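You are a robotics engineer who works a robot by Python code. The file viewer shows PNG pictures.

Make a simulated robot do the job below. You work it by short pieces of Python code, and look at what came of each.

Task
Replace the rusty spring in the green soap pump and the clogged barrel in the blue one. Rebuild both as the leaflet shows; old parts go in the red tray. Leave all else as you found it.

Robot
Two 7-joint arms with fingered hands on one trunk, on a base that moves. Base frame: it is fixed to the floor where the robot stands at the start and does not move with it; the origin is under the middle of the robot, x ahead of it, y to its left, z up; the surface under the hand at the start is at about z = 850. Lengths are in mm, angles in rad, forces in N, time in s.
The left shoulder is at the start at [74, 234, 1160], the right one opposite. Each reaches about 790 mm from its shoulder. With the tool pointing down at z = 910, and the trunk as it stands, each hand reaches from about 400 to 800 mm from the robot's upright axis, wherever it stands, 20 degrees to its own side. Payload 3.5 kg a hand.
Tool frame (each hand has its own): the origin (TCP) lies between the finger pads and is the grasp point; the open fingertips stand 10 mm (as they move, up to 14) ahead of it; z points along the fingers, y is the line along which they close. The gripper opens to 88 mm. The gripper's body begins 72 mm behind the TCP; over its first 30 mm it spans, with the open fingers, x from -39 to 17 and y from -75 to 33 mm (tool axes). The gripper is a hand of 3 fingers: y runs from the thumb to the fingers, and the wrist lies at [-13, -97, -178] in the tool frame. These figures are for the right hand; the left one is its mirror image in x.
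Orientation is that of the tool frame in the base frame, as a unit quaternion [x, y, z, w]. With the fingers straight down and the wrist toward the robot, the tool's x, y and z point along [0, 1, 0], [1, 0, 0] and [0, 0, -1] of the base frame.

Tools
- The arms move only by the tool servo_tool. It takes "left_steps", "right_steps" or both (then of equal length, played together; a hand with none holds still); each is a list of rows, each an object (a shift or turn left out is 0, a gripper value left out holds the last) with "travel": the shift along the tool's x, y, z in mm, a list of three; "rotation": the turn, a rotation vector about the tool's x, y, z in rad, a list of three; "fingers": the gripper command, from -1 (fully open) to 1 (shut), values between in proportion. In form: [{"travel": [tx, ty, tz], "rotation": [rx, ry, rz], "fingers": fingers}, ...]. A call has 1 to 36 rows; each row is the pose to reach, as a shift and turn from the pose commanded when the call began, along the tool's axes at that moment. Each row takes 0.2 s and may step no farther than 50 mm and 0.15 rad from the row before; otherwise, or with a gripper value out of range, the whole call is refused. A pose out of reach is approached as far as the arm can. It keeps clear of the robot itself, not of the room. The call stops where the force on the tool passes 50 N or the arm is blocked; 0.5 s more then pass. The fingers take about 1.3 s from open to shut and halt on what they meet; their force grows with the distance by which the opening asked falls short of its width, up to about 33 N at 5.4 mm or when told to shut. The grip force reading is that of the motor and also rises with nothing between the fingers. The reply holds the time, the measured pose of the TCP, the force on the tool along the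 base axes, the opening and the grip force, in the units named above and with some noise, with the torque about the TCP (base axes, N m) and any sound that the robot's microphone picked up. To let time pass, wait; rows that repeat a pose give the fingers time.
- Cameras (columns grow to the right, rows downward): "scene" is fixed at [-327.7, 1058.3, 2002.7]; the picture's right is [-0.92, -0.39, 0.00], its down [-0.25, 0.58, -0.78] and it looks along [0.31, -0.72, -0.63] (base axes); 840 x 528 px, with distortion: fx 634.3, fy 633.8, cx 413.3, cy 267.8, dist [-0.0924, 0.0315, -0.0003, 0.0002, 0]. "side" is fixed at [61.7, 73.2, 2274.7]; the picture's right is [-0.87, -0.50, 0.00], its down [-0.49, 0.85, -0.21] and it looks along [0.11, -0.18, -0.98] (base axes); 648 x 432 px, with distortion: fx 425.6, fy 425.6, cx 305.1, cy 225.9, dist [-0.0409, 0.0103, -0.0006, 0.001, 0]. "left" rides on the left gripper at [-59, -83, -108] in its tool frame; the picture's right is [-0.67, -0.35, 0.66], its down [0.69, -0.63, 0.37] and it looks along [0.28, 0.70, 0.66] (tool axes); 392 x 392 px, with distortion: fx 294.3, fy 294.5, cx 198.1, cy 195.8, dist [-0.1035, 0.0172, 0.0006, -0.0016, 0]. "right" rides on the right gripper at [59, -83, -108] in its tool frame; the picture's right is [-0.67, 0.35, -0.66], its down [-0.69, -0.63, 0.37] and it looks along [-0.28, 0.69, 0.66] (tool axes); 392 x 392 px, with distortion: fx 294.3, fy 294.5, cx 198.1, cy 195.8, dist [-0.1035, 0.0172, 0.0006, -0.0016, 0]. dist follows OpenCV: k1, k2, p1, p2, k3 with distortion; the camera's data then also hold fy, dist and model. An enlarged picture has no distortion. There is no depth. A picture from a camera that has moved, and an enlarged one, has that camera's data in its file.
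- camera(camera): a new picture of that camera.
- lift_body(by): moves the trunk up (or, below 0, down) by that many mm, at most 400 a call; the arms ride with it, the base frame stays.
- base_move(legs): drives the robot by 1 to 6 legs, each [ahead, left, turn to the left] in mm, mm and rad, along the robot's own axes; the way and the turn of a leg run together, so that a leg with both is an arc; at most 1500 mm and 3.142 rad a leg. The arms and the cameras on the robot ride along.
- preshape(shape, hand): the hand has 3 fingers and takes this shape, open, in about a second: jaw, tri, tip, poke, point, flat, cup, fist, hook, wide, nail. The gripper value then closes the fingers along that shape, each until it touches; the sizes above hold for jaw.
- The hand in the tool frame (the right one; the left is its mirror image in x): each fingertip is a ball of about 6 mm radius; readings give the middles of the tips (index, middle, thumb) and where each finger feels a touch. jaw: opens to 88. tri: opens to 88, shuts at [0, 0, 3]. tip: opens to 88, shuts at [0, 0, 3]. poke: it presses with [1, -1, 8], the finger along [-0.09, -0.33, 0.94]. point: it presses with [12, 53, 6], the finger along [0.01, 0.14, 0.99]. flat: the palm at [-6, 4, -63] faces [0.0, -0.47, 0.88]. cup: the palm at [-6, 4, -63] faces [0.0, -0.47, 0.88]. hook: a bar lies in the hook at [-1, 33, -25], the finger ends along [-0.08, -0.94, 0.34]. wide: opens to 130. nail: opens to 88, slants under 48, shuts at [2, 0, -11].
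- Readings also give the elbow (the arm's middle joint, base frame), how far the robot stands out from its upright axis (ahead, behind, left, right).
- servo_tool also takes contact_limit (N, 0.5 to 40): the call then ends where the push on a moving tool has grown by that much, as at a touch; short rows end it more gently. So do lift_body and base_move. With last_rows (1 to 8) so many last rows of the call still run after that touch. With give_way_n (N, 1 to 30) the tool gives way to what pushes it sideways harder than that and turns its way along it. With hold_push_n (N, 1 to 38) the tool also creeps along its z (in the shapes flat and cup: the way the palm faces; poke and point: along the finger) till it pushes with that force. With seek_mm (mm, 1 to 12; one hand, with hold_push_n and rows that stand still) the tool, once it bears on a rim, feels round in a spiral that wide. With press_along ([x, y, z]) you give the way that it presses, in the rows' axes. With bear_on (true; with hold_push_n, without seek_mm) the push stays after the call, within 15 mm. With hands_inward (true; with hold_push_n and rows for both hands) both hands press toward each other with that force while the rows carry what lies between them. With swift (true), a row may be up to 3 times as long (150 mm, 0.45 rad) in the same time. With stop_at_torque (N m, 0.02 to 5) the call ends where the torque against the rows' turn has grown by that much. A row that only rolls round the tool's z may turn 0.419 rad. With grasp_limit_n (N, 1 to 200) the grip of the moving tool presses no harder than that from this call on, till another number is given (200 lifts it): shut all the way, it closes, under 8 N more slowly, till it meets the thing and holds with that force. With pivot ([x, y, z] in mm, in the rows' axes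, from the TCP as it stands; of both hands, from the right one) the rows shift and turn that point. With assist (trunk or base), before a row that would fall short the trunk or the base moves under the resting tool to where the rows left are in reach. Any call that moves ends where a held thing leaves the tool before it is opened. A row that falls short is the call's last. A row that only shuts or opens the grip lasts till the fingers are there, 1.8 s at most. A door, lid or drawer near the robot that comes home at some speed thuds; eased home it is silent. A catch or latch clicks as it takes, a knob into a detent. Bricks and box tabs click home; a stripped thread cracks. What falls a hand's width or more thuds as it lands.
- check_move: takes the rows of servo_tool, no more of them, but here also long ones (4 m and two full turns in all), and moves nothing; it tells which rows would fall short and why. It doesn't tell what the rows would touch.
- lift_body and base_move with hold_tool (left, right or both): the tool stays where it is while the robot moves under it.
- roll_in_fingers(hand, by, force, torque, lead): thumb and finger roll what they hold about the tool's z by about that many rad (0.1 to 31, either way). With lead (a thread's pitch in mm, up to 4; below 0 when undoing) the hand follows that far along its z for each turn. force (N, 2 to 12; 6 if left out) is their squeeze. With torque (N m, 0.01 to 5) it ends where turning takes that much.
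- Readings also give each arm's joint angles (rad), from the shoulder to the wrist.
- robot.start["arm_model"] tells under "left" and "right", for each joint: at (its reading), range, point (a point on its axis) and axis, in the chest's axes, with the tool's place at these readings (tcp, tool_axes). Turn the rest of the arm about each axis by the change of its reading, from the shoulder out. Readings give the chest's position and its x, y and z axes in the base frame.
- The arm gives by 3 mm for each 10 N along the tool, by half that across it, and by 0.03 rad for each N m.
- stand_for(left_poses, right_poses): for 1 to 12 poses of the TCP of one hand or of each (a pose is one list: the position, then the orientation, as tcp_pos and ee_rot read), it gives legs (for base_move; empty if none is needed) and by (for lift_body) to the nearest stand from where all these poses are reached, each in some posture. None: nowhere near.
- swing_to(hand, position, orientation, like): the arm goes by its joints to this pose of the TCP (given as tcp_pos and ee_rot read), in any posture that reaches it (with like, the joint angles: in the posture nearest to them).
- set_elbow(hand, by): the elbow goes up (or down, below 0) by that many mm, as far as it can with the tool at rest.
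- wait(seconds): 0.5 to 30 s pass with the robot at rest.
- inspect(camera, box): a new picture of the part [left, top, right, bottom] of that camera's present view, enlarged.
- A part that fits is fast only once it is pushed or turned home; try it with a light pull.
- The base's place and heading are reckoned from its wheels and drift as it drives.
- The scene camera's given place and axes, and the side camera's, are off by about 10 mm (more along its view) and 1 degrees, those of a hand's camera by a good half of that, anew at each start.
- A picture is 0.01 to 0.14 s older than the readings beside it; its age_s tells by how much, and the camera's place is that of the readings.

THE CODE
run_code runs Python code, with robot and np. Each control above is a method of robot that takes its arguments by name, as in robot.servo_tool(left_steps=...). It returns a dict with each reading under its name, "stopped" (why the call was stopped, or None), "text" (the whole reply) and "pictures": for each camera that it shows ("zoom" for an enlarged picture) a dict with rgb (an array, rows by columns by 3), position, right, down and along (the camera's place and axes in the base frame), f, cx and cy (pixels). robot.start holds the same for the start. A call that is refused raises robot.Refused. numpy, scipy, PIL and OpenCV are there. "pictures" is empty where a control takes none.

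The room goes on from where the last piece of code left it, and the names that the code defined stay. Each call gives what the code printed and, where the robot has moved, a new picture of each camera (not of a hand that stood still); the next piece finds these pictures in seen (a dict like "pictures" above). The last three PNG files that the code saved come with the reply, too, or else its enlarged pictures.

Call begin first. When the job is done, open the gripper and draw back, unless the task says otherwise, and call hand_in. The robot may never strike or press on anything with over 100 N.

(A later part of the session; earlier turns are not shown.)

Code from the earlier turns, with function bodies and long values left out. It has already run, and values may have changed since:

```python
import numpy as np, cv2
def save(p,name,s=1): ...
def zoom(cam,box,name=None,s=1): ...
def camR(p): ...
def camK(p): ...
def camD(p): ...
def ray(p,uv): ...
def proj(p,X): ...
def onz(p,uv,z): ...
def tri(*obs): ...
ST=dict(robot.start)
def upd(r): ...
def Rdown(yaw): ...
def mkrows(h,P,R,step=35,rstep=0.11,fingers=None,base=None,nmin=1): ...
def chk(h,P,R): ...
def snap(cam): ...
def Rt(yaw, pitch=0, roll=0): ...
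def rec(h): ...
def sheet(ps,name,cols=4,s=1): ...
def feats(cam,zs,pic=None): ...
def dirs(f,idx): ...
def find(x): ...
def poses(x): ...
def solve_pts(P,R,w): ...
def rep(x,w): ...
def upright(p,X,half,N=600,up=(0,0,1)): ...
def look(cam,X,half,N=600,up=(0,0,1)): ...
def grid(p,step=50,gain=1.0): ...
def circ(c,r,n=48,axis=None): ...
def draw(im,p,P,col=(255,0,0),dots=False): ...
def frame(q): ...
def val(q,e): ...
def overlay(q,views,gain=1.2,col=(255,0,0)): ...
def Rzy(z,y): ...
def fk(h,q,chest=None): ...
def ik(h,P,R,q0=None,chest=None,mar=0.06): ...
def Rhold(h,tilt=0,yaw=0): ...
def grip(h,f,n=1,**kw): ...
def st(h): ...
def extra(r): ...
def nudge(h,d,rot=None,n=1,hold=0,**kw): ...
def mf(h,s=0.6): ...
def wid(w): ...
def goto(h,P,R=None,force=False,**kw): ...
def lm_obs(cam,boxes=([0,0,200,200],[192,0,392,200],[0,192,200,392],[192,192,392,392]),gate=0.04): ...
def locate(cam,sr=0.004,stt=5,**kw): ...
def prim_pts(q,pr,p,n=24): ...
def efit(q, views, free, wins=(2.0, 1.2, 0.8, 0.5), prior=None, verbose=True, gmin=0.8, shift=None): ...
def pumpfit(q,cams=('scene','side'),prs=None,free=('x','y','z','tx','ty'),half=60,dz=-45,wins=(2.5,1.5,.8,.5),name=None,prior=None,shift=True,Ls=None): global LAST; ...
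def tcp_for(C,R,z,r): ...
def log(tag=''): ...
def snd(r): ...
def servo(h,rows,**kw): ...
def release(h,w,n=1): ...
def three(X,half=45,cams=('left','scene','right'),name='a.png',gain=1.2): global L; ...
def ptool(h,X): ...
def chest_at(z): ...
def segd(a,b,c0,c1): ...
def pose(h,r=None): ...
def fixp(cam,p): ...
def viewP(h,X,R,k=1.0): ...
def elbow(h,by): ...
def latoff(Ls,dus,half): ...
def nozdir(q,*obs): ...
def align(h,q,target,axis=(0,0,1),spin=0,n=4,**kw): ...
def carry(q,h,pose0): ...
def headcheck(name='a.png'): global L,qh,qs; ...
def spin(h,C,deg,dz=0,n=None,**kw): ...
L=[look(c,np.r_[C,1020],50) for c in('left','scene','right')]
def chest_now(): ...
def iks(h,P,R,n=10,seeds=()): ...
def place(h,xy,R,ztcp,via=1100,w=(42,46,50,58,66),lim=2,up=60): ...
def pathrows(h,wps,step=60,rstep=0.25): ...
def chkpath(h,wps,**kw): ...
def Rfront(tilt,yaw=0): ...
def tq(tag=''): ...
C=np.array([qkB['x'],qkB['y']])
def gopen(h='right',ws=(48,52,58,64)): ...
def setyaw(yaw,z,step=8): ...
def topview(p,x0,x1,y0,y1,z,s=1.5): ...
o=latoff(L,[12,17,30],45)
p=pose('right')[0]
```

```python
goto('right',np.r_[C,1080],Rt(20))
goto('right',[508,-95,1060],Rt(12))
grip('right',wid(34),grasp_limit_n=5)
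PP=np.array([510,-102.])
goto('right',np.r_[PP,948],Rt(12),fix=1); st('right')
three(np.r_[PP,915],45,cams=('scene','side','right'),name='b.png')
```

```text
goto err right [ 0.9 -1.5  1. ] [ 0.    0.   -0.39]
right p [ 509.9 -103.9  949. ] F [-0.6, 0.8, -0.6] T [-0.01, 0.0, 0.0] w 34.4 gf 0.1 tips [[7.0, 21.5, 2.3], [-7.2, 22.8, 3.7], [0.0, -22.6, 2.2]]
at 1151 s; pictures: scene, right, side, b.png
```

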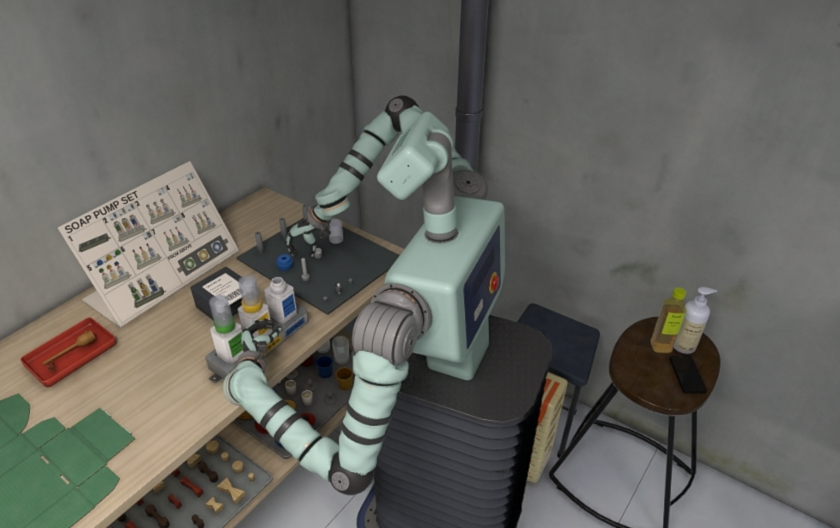

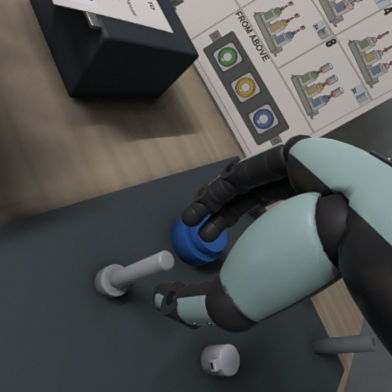

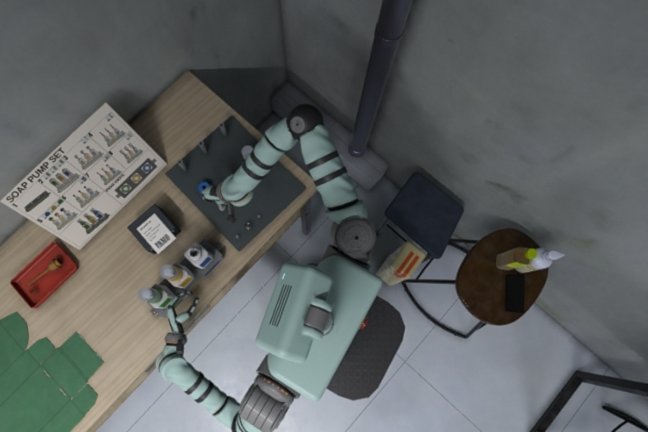

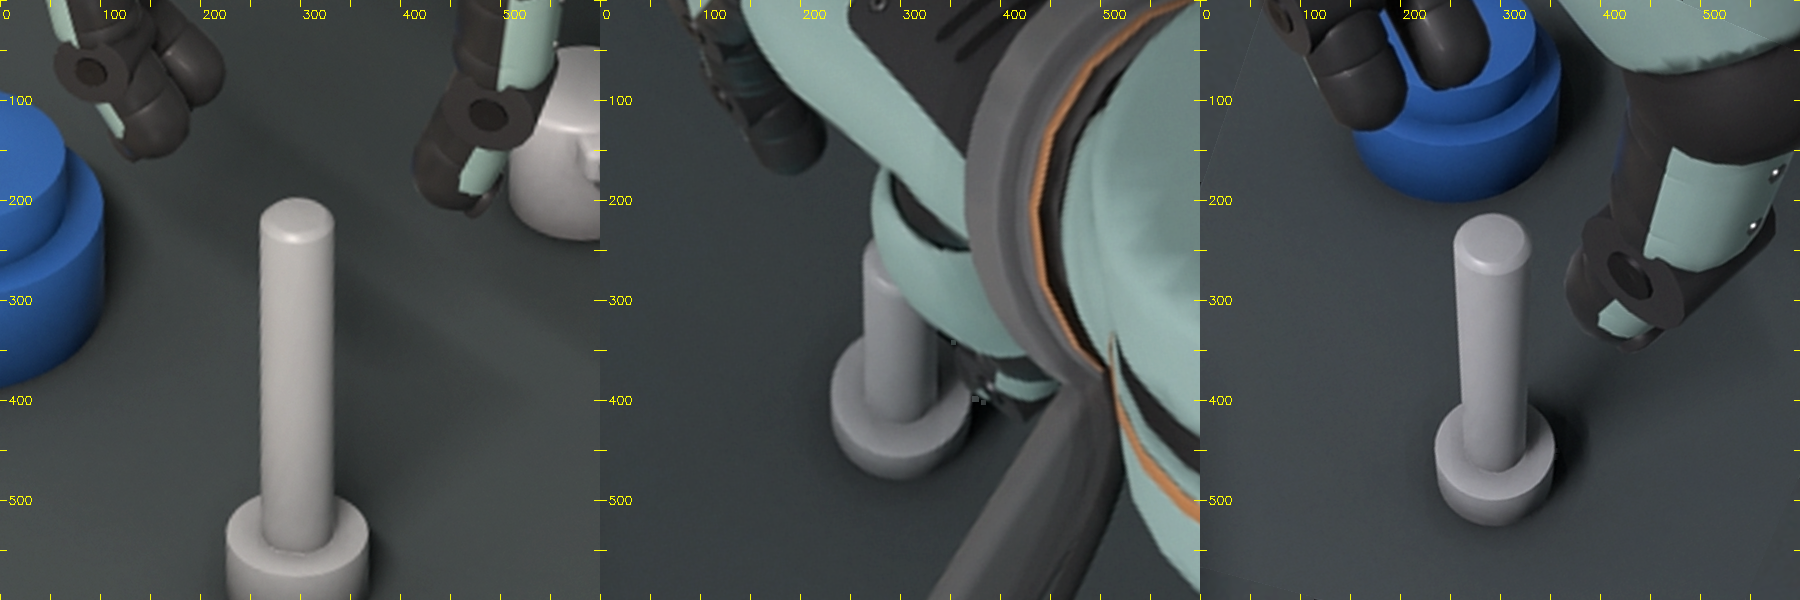

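```python
o=latoff(L,[-3,1,-7],45)
PP2=PP+o[:2]
goto('right',np.r_[PP2,919]-Rt(12).apply([0,0,0]),Rt(12),fix=1,contact_limit=2,step=8)
servo('right',[{'fingers':wid(x)} for x in (28,23,19)]); st('right')
three(np.r_[PP,915],35,cams=('scene','right'),name='b.png')
```

```text
offset [0.39 0.3 ] res [-0.04 -0.58  0.61]
goto err right [1.51 0.5  1.4 ] [ 0.11 -0.23 -0.39]
right p [ 510.8 -101.7  920.4] F [-0.7, 0.1, 0.4] T [0.01, 0.02, 0.04] w 20.5 gf 0.0 tips [[7.0, 15.7, 3.2], [-7.4, 15.0, 2.8], [0.2, -14.2, 2.2]]
at 1155 s; pictures: scene, right, side, b.png
```

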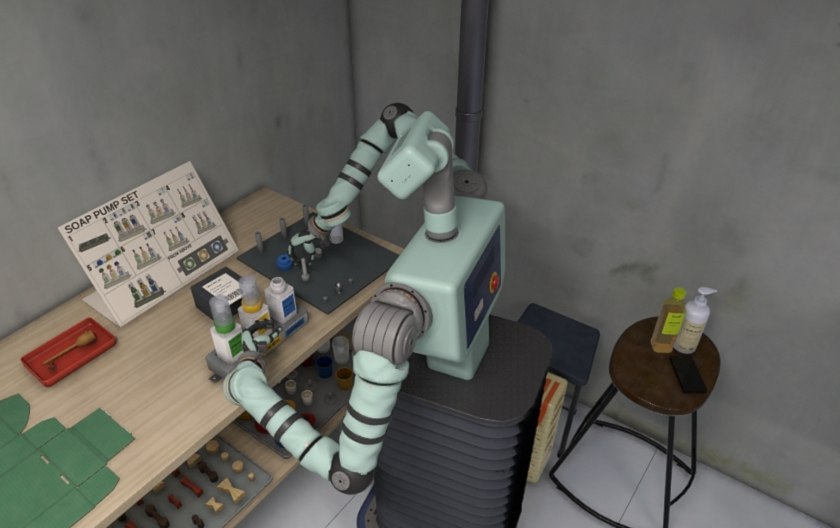

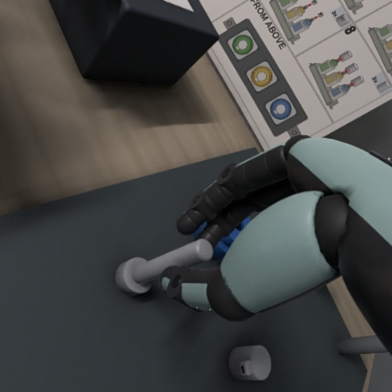

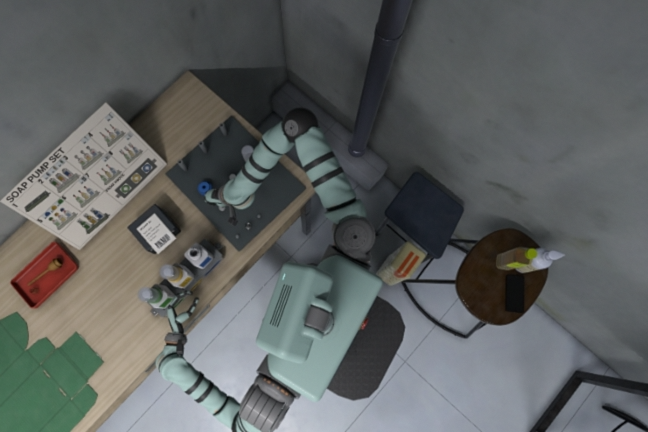

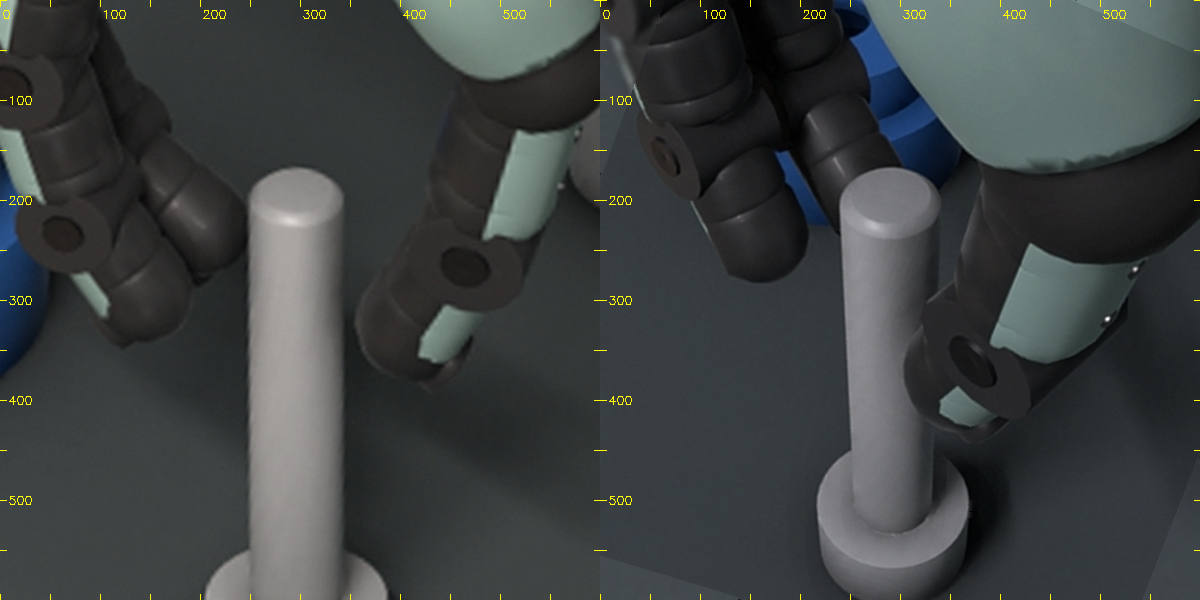

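```python
nudge('right',[-1.0,-0.4,-1],n=1)
servo('right',[{'fingers':wid(x)} for x in (16,13,10,7)]+[{'fingers':1.0}],grasp_limit_n=5); st('right'); print(ST['right_touch'])
nudge('right',[0,0,25],n=5,contact_limit=2); st('right'); print(ST['right_touch'])
three(np.r_[PP,915],55,cams=('scene','right'),name='a.png')
goto('right',[505,-95,1090],Rt(14))
goto('right',np.r_[C,1085],Rt(25),fix=1); st('right')
three(np.r_[C,1045],55,name='b.png')
```

```text
right p [ 509.8 -103.1  918.4] F [0.6, 0.2, -0.6] T [0.01, 0.01, -0.02] w 8.7 gf 5.4 tips [[6.9, 9.3, 3.0], [-7.5, 9.6, 3.2], [0.3, -8.2, 2.8]]
[[4.7, 6.1, 2.8], [-4.1, 6.2, 2.3], [0.5, -3.7, 1.6]]
right p [ 509.2 -101.3  942.5] F [0.5, -0.1, 0.7] T [0.02, -0.01, -0.02] w 8.7 gf 5.0 tips [[6.9, 9.3, 3.0], [-7.5, 9.6, 3.2], [0.3, -8.2, 2.8]]
[[3.8, 6.4, 3.2], [-3.7, 7.1, 3.4], [0.5, -2.8, 1.5]]
goto err right [ 1.79 -0.89  0.  ] [-0.04  0.16 -0.09]
right p [ 468.2   77.  1085. ] F [-0.7, -0.3, 0.0] T [-0.01, 0.0, -0.02] w 7.2 gf 5.4 tips [[6.9, 9.3, 3.0], [-7.5, 9.6, 3.2], [0.0, -7.6, 1.7]]
at 1164 s; pictures: scene, right, side, a.png, b.png
```

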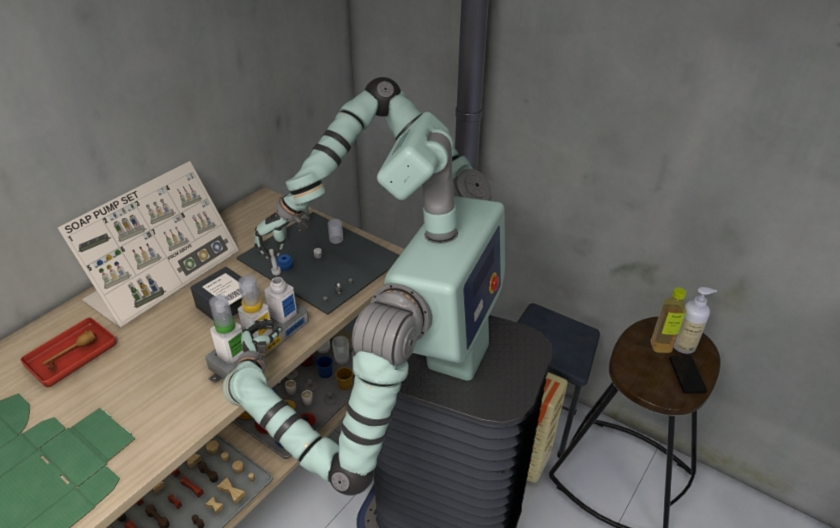

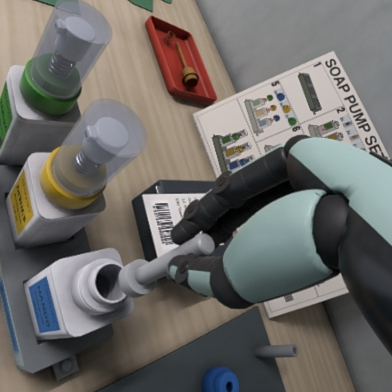

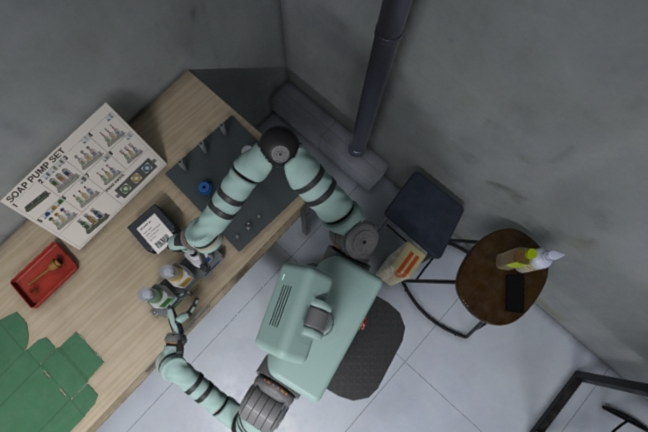

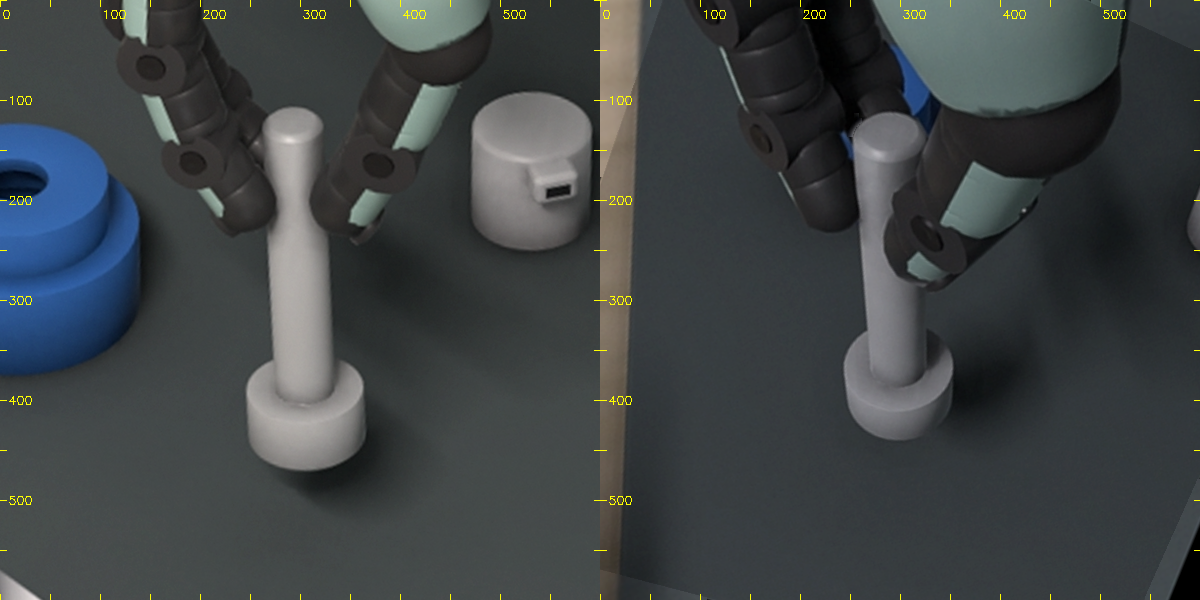

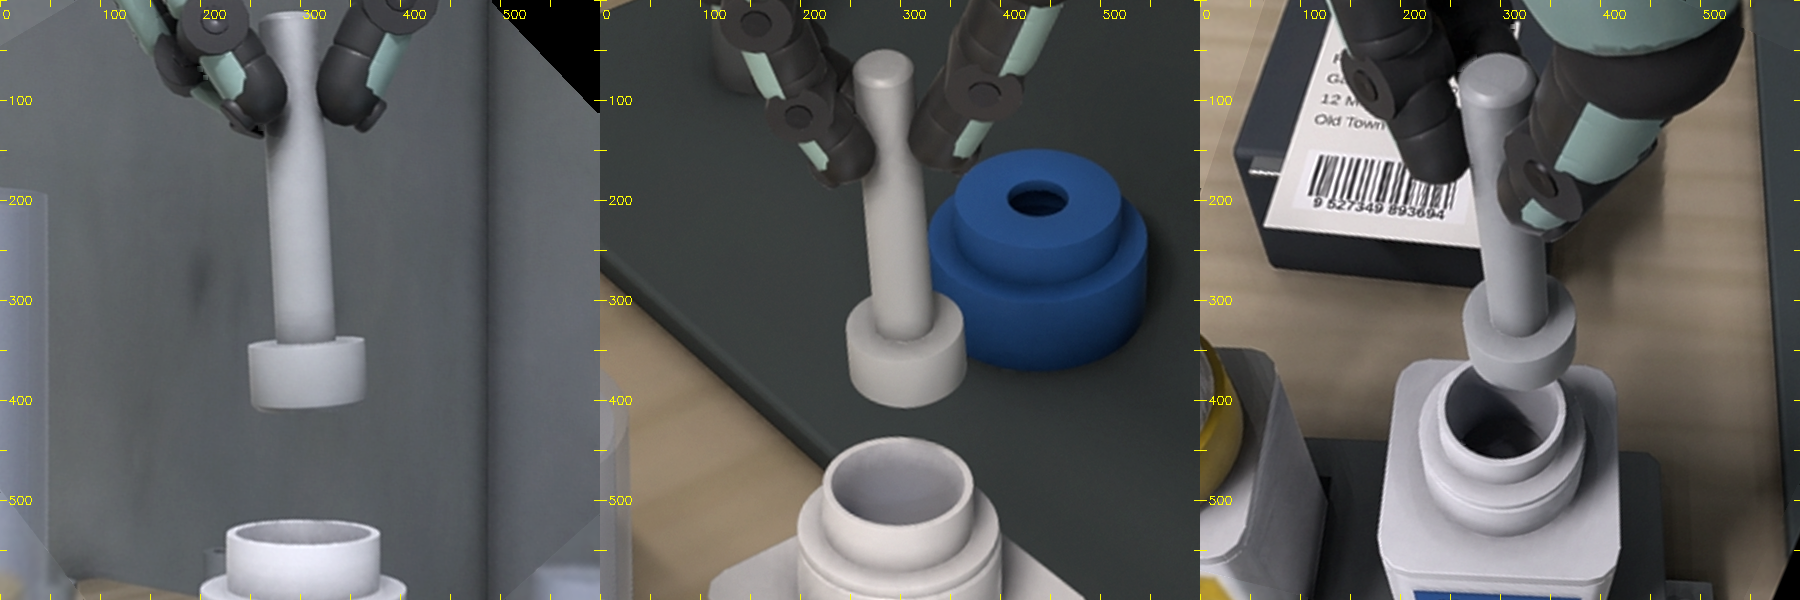

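```python
Xt,r1=tri((L[0],(289,15)),(L[1],(283,68)),(L[2],(298,76))); Xb,r2=tri((L[0],(306,342)),(L[1],(305,325)),(L[2],(319,318)))
print(Xt,Xb,r1,r2)
a=(Xt-Xb)/np.linalg.norm(Xt-Xb)
qp=dict(x=Xt[0],y=Xt[1],z=Xt[2],rst=5.5,rf=10.9,tx=a[0]/a[2]*1e3,ty=a[1]/a[2]*1e3); print(qp)
Cl,_=tri((L[0],(303.5,532)),(L[1],(298,481)),(L[2],(302,408))); print(Cl,_)
qp=align('right',qp,np.r_[Cl[:2],1003+73+5],n=6)
st('right')
three(np.r_[C,1030],50,name='b.png')
```

```text
[ 470.05   78.58 1097.03] [ 468.17   74.76 1036.88] [0.6  1.   0.66] [0.33 0.64 0.4 ]
{'x': np.float64(470.0478333699141), 'y': np.float64(78.57637776225688), 'z': np.float64(1097.0314786849406), 'rst': 5.5, 'rf': 10.9, 'tx': np.float64(31.22492238953996), 'ty': np.float64(63.41551752977799)}
[ 467.32   77.9  1002.31] [0.48 0.6  0.15]
right p [ 464.6   76.6 1069.3] F [-0.6, 0.6, 0.5] T [0.01, -0.01, -0.04] w 8.1 gf 5.3 tips [[8.2, 9.2, 2.9], [-7.5, 9.6, 3.2], [0.1, -6.9, 1.7]]
at 1165 s; pictures: scene, right, side, b.png
```

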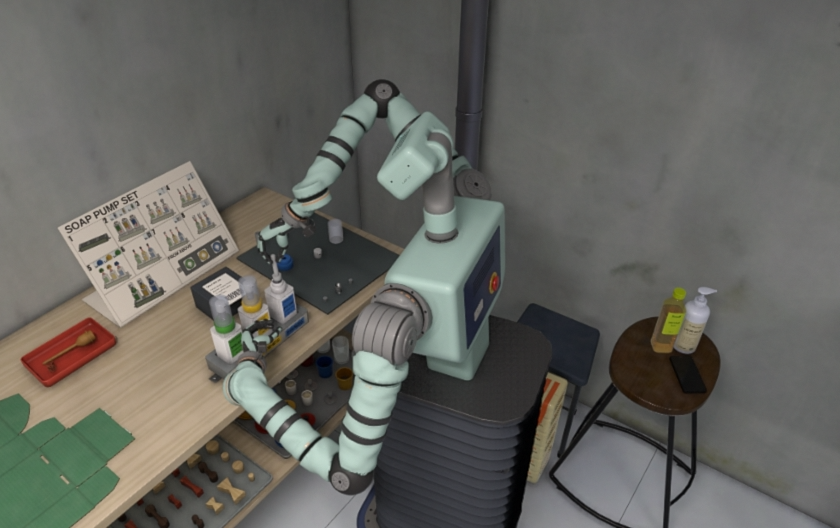

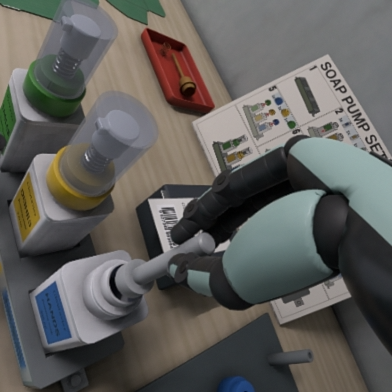

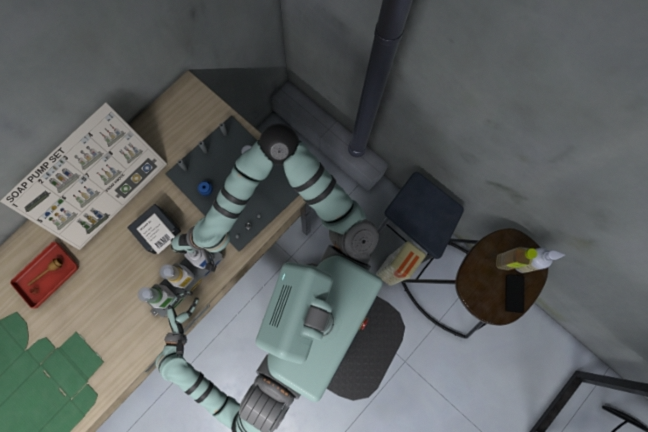

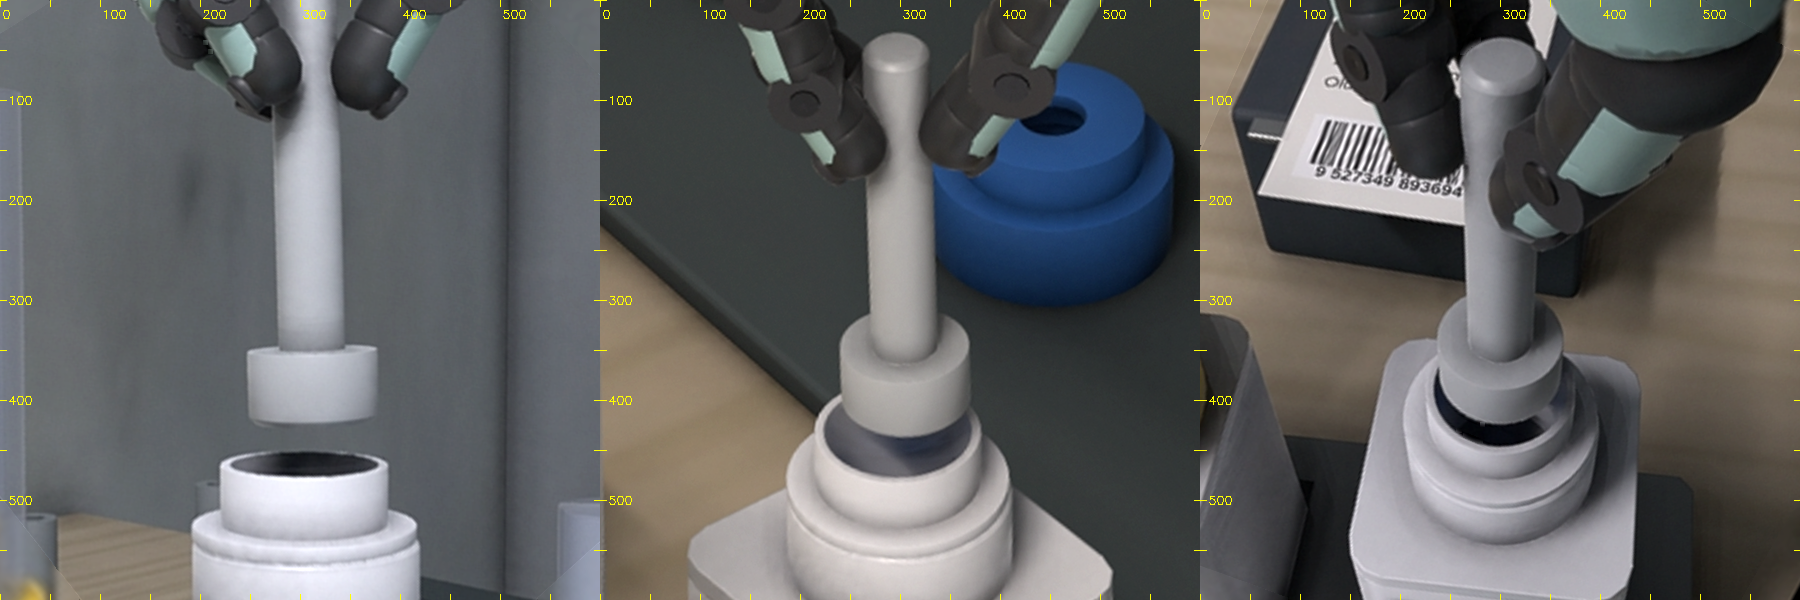

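```python
o=latoff(L,[-9,-7.5,0],50)
p,R=pose('right')
goto('right',p+o+[0,0,-4],R,contact_limit=2); st('right')
three(np.r_[C,1005],35,name='b.png')
```

```text
offset [ 1.78 -0.2 ] res [ 0.01 -0.01  0.  ]
right p [ 465.6   77.5 1064.2] F [0.4, -0.5, 0.2] T [0.01, 0.01, 0.01] w 8.1 gf 5.1 tips [[8.2, 9.2, 2.9], [-7.5, 9.6, 3.2], [0.1, -6.9, 1.7]]
at 1166 s; pictures: scene, right, side, b.png
```

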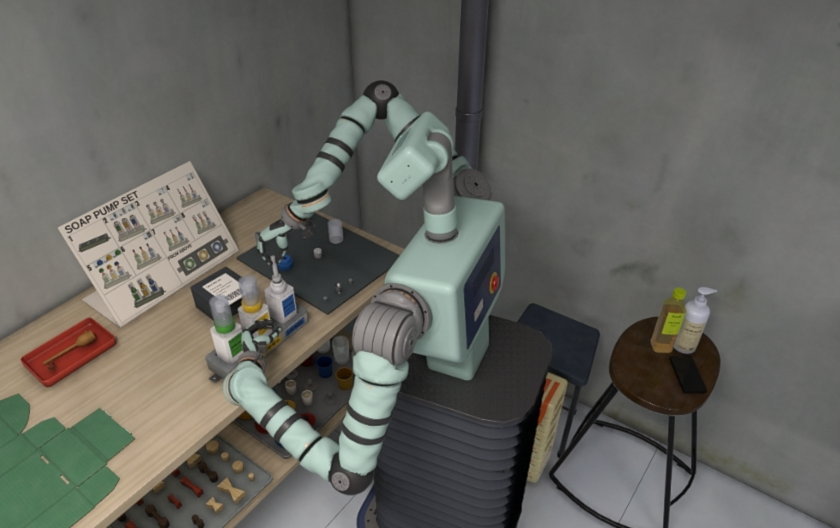

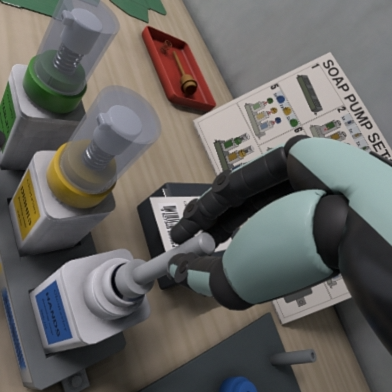

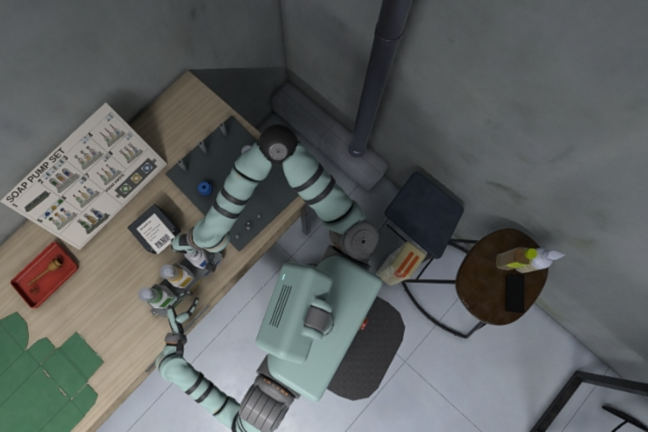

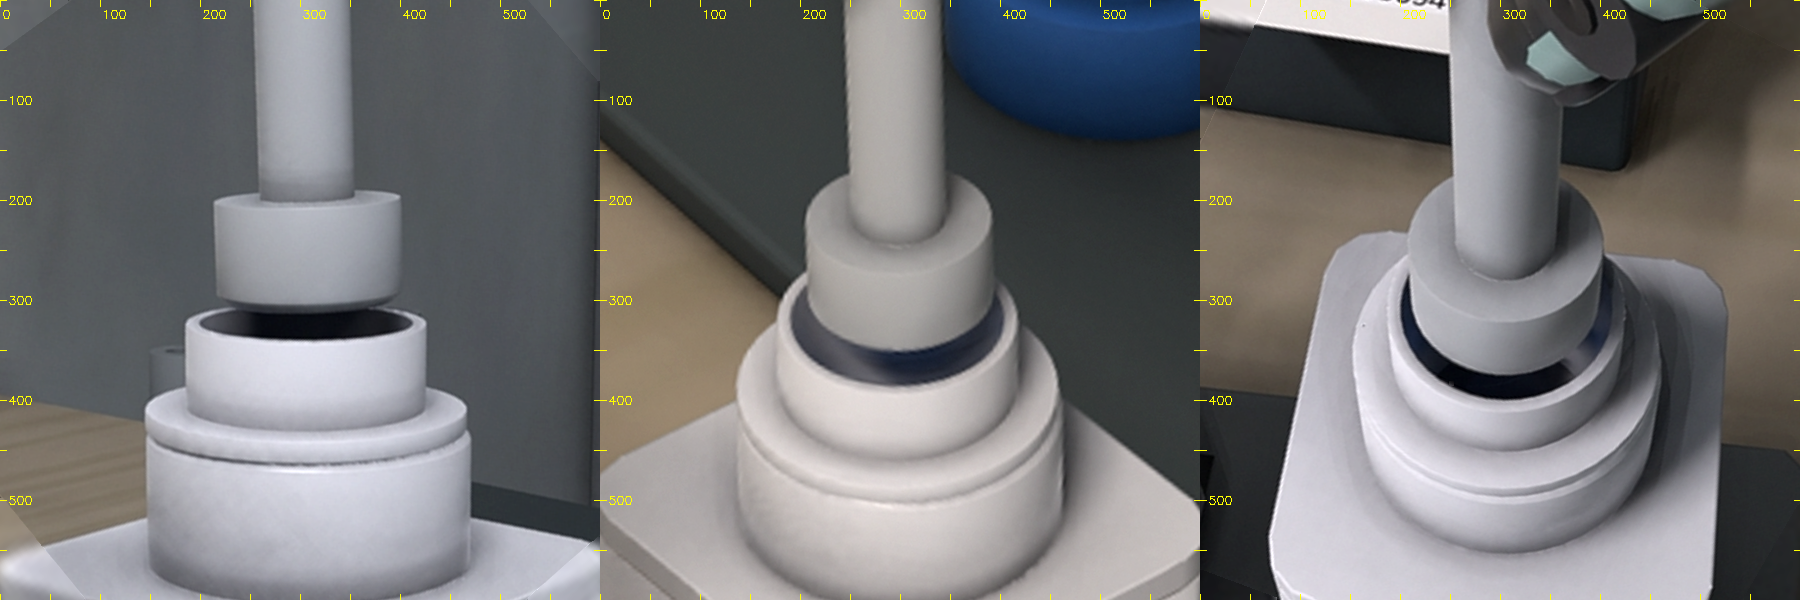

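```python
r=nudge('right',[0.2,-0.2,-35],n=28,contact_limit=1.5); log(); st('right')
three(np.r_[C,1030],45,name='b.png')
```

```text
> stopped in row 27 (right hand): the force on the tool changed by as much as was asked; the commanded pose now lies on the row's line, as far along as the tool got
 R [ 466.5   77.3 1033.8] [-0.18 -0.35  1.89] 6.3 | L [405.2 194.1 968.7] [-0.01  0.16 -0.14] 13.3
right p [ 466.5   77.3 1033.8] F [-0.3, 0.5, 1.4] T [-0.01, 0.0, 0.01] w 6.3 gf 5.5 tips [[7.0, 7.4, 2.7], [-6.3, 8.7, 3.6], [0.7, -7.6, 2.0]]
at 1172 s; pictures: scene, right, side, b.png
```

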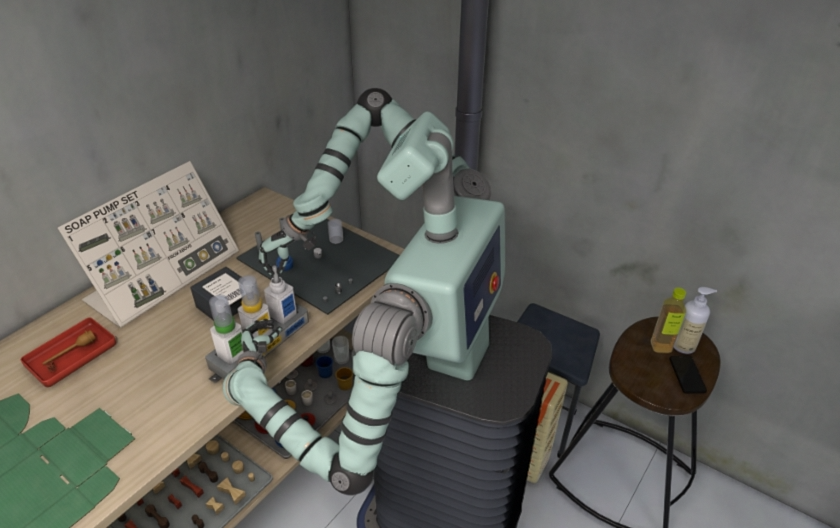

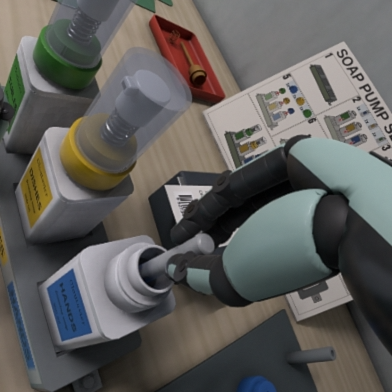

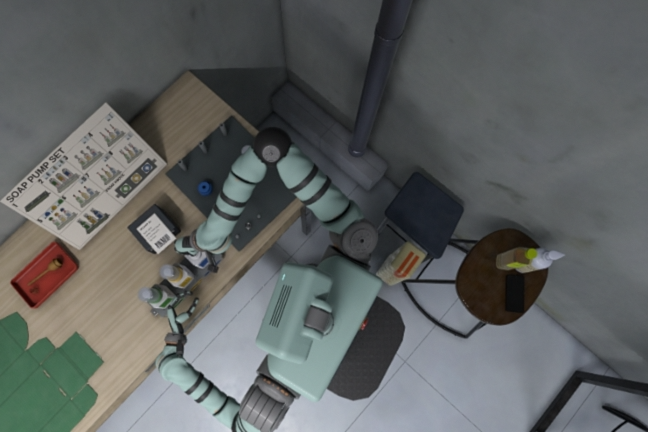

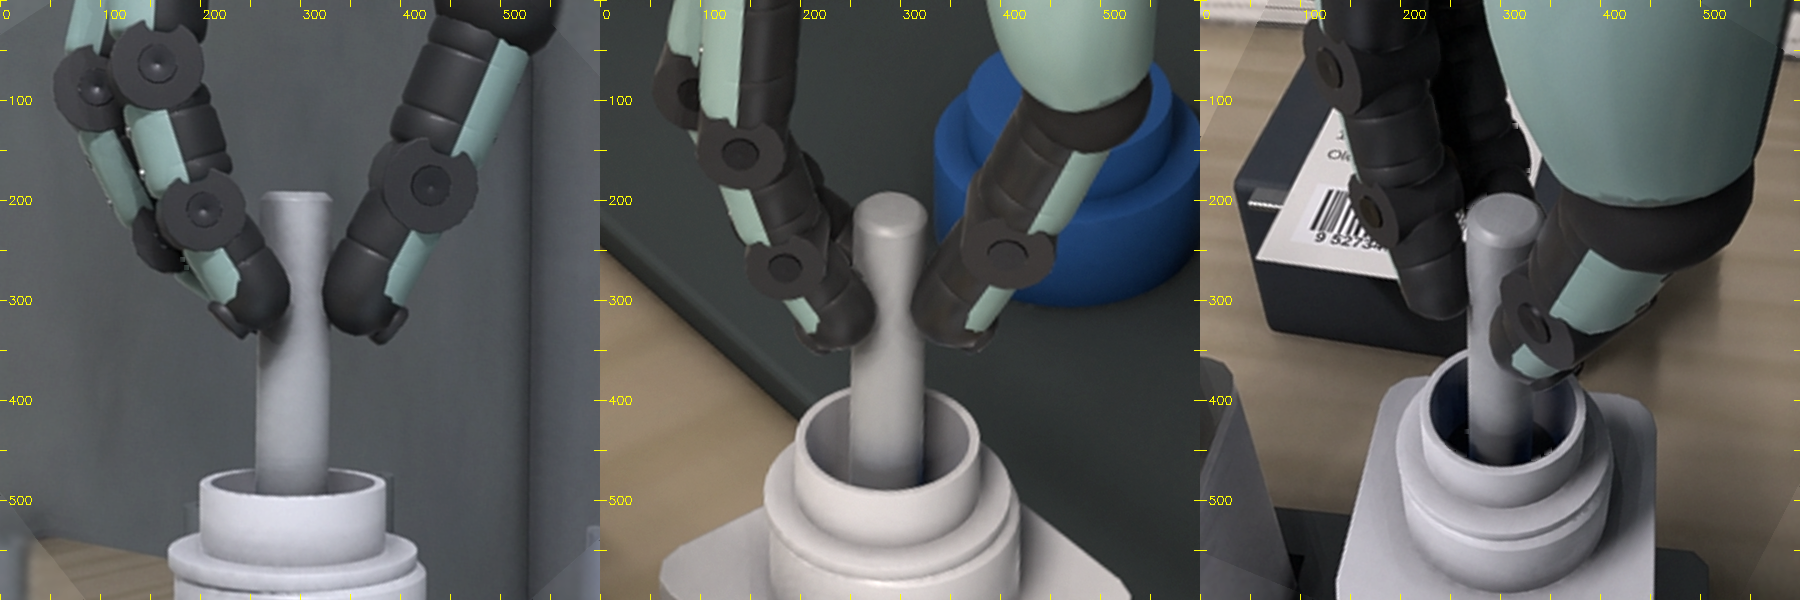

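```python
nudge('right',[-1.3,0.4,0.3],n=2); st('right')
servo('right',[{'fingers':wid(x)} for x in (9,12,15,19,24,30,36)]); st('right')
nudge('right',[0,0,40],n=5,contact_limit=2)
three(np.r_[C,1015],45,name='b.png')
```

```text
right p [ 466.7   76.4 1033.6] F [0.1, 0.1, -0.3] T [-0.02, -0.02, 0.01] w 6.3 gf 4.4 tips [[7.0, 7.4, 2.7], [-6.3, 8.7, 3.6], [0.7, -7.6, 2.0]]
right p [ 465.9   77.4 1035.3] F [0.7, 0.3, 0.1] T [0.0, 0.0, -0.03] w 34.9 gf 0.0 tips [[8.4, 23.1, 2.8], [-7.1, 24.0, 3.2], [-0.2, -23.8, 2.5]]
at 1178 s; pictures: scene, right, side, b.png
```

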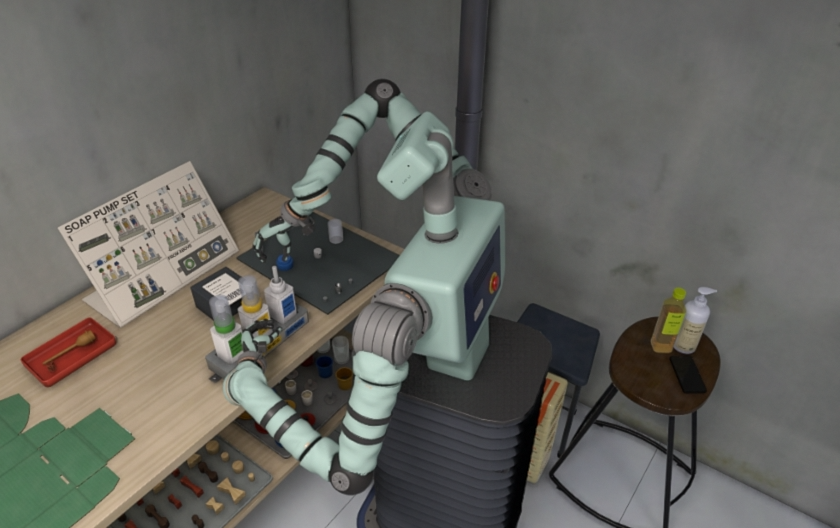

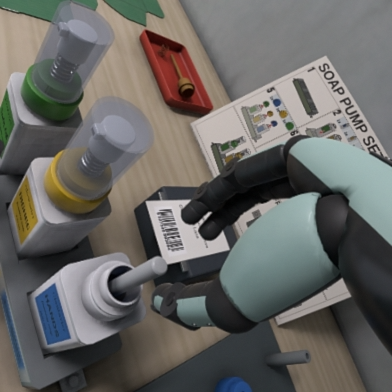

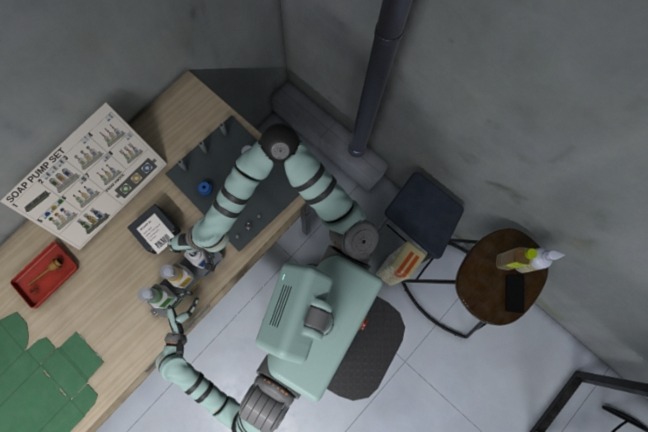

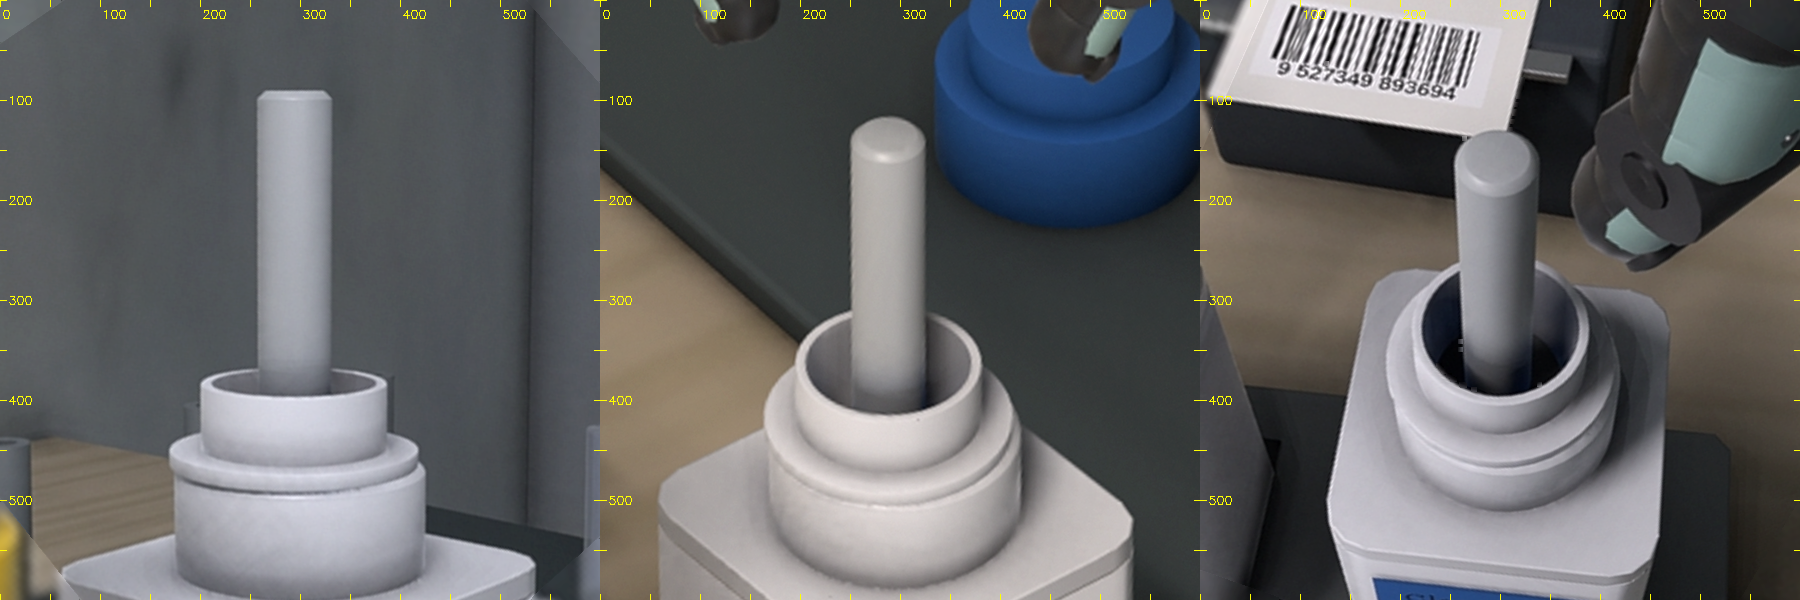

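```python
o=latoff(L,[-5,-12,-3],45); Cst=C+o[:2]; print(Cst)
o2=latoff(L,[0,-4,0],45); Cn=C+o2[:2]; print(Cn)
goto('right',np.r_[C,1090],Rt(25))
goto('right',[590,-110,1060],Rt(20))
grip('right',wid(66),grasp_limit_n=6)
goto('right',[600,-131,915],Rt(20),fix=1); st('right')
three([600,-130,875],45,cams=('scene','side','right'),name='b.png')
```

```text
offset [1.17 0.47] res [-0.5   0.6  -0.14]
[468.58  78.77]
offset [0.3  0.05] res [-0.29  0.34 -0.08]
[467.7   78.34]
goto err right [-0.31  1.61  1.3 ] [ 0.29 -0.18  0.16]
goto err right [-0.7 -2.6 -0.7] [ 0.    0.   -0.05]
right p [ 600.2 -132.5  914.7] F [-0.2, 0.6, 0.0] T [0.03, 0.01, -0.01] w 64.9 gf 0.1 tips [[7.3, 38.3, 3.5], [-6.9, 38.6, 3.7], [0.5, -39.1, 2.7]]
at 1184 s; pictures: scene, right, side, b.png
```

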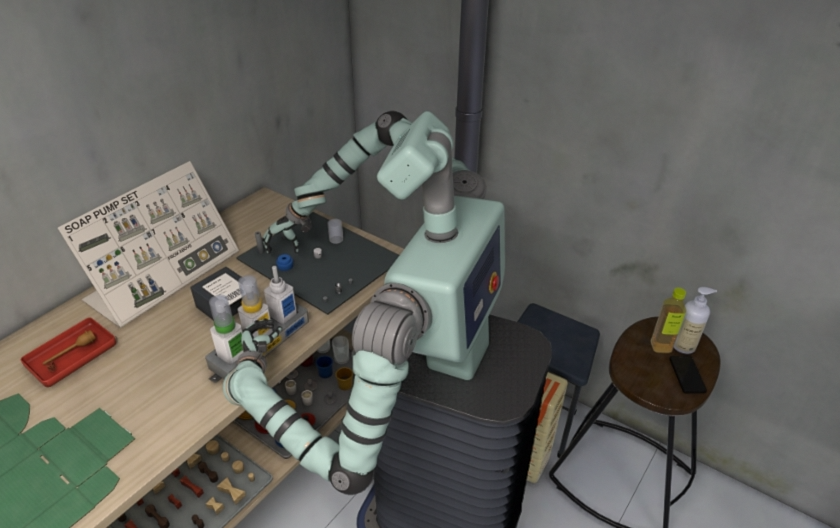

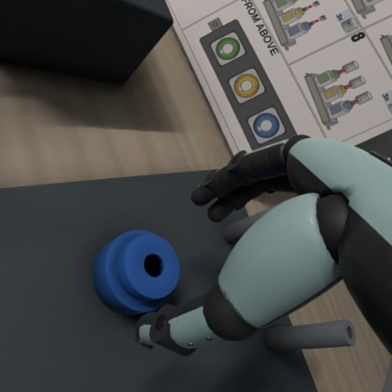

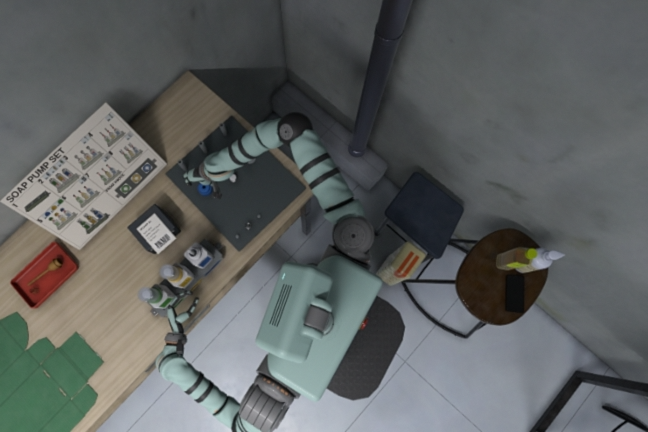

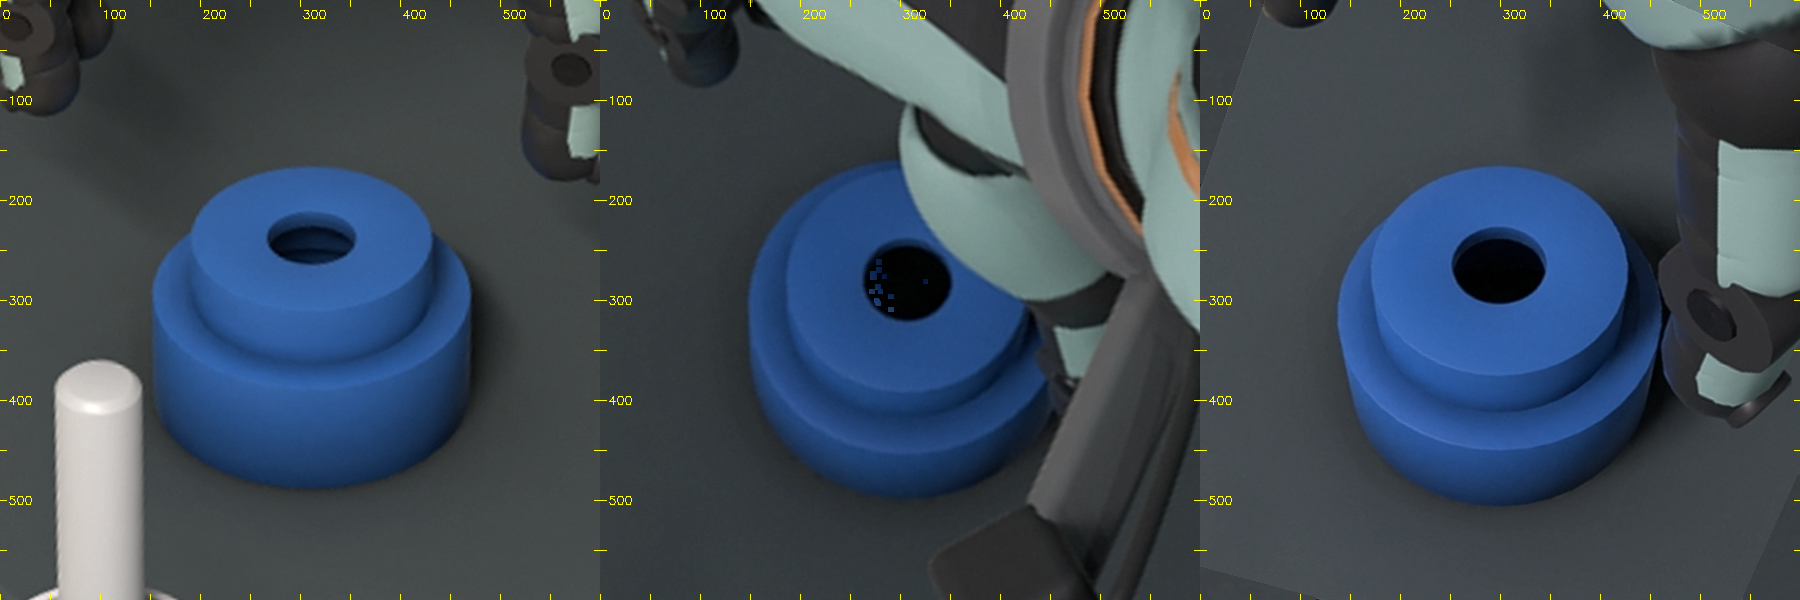

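```python
o=latoff(L,[12,8,0],45); CM=np.array([600,-130.])+o[:2]
goto('right',np.r_[CM,885]-Rt(20).apply([-0.3,-1,0]),Rt(20),fix=1,contact_limit=2,step=10)
goto('right',np.r_[CM,872]-Rt(20).apply([-0.3,-1,0]),Rt(20),fix=1,contact_limit=2,step=5)
servo('right',[{'fingers':wid(x)} for x in (58,52,48,44,40)]+[{'fingers':1.0}],grasp_limit_n=7); st('right'); print(ST['right_touch'])
nudge('right',[0,0,30],n=6,contact_limit=2); st('right')
goto('right',[590,-110,1090],Rt(25))
goto('right',np.r_[C,1085],Rt(52),fix=1); st('right'); print(ST['right_touch'])
three(np.r_[C,1060],50,name='b.png')
```

```text
offset [-2.58  0.24] res [ 0.09 -0.51  0.44]
right p [ 596.4 -129.3  872.3] F [0.3, -0.3, -0.8] T [0.0, 0.0, 0.0] w 40.9 gf 7.1 tips [[7.0, 27.5, 2.7], [-7.6, 28.2, 3.6], [0.1, -26.7, 2.9]]
[[7.4, 22.9, 3.4], [-5.0, 24.0, 2.7], [0.6, -22.2, 3.1]]
right p [ 596.3 -129.   901.7] F [-0.4, -0.4, -0.2] T [0.01, 0.03, 0.01] w 41.1 gf 6.7 tips [[7.0, 27.5, 2.7], [-7.6, 28.2, 3.6], [1.4, -25.3, 2.3]]
goto err right [-0.1 -0.9  2.9] [-0.22 -0.13 -0.25]
right p [ 466.5   77.9 1085.7] F [-0.3, -0.2, -0.3] T [0.01, 0.0, -0.01] w 40.6 gf 6.7 tips [[7.0, 27.5, 2.7], [-7.6, 28.2, 3.6], [0.2, -26.2, 2.1]]
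[[5.8, 22.0, 3.8], [-5.8, 23.7, 2.9], [-0.5, -21.9, 1.7]]
at 1197 s; pictures: scene, right, side, b.png
```

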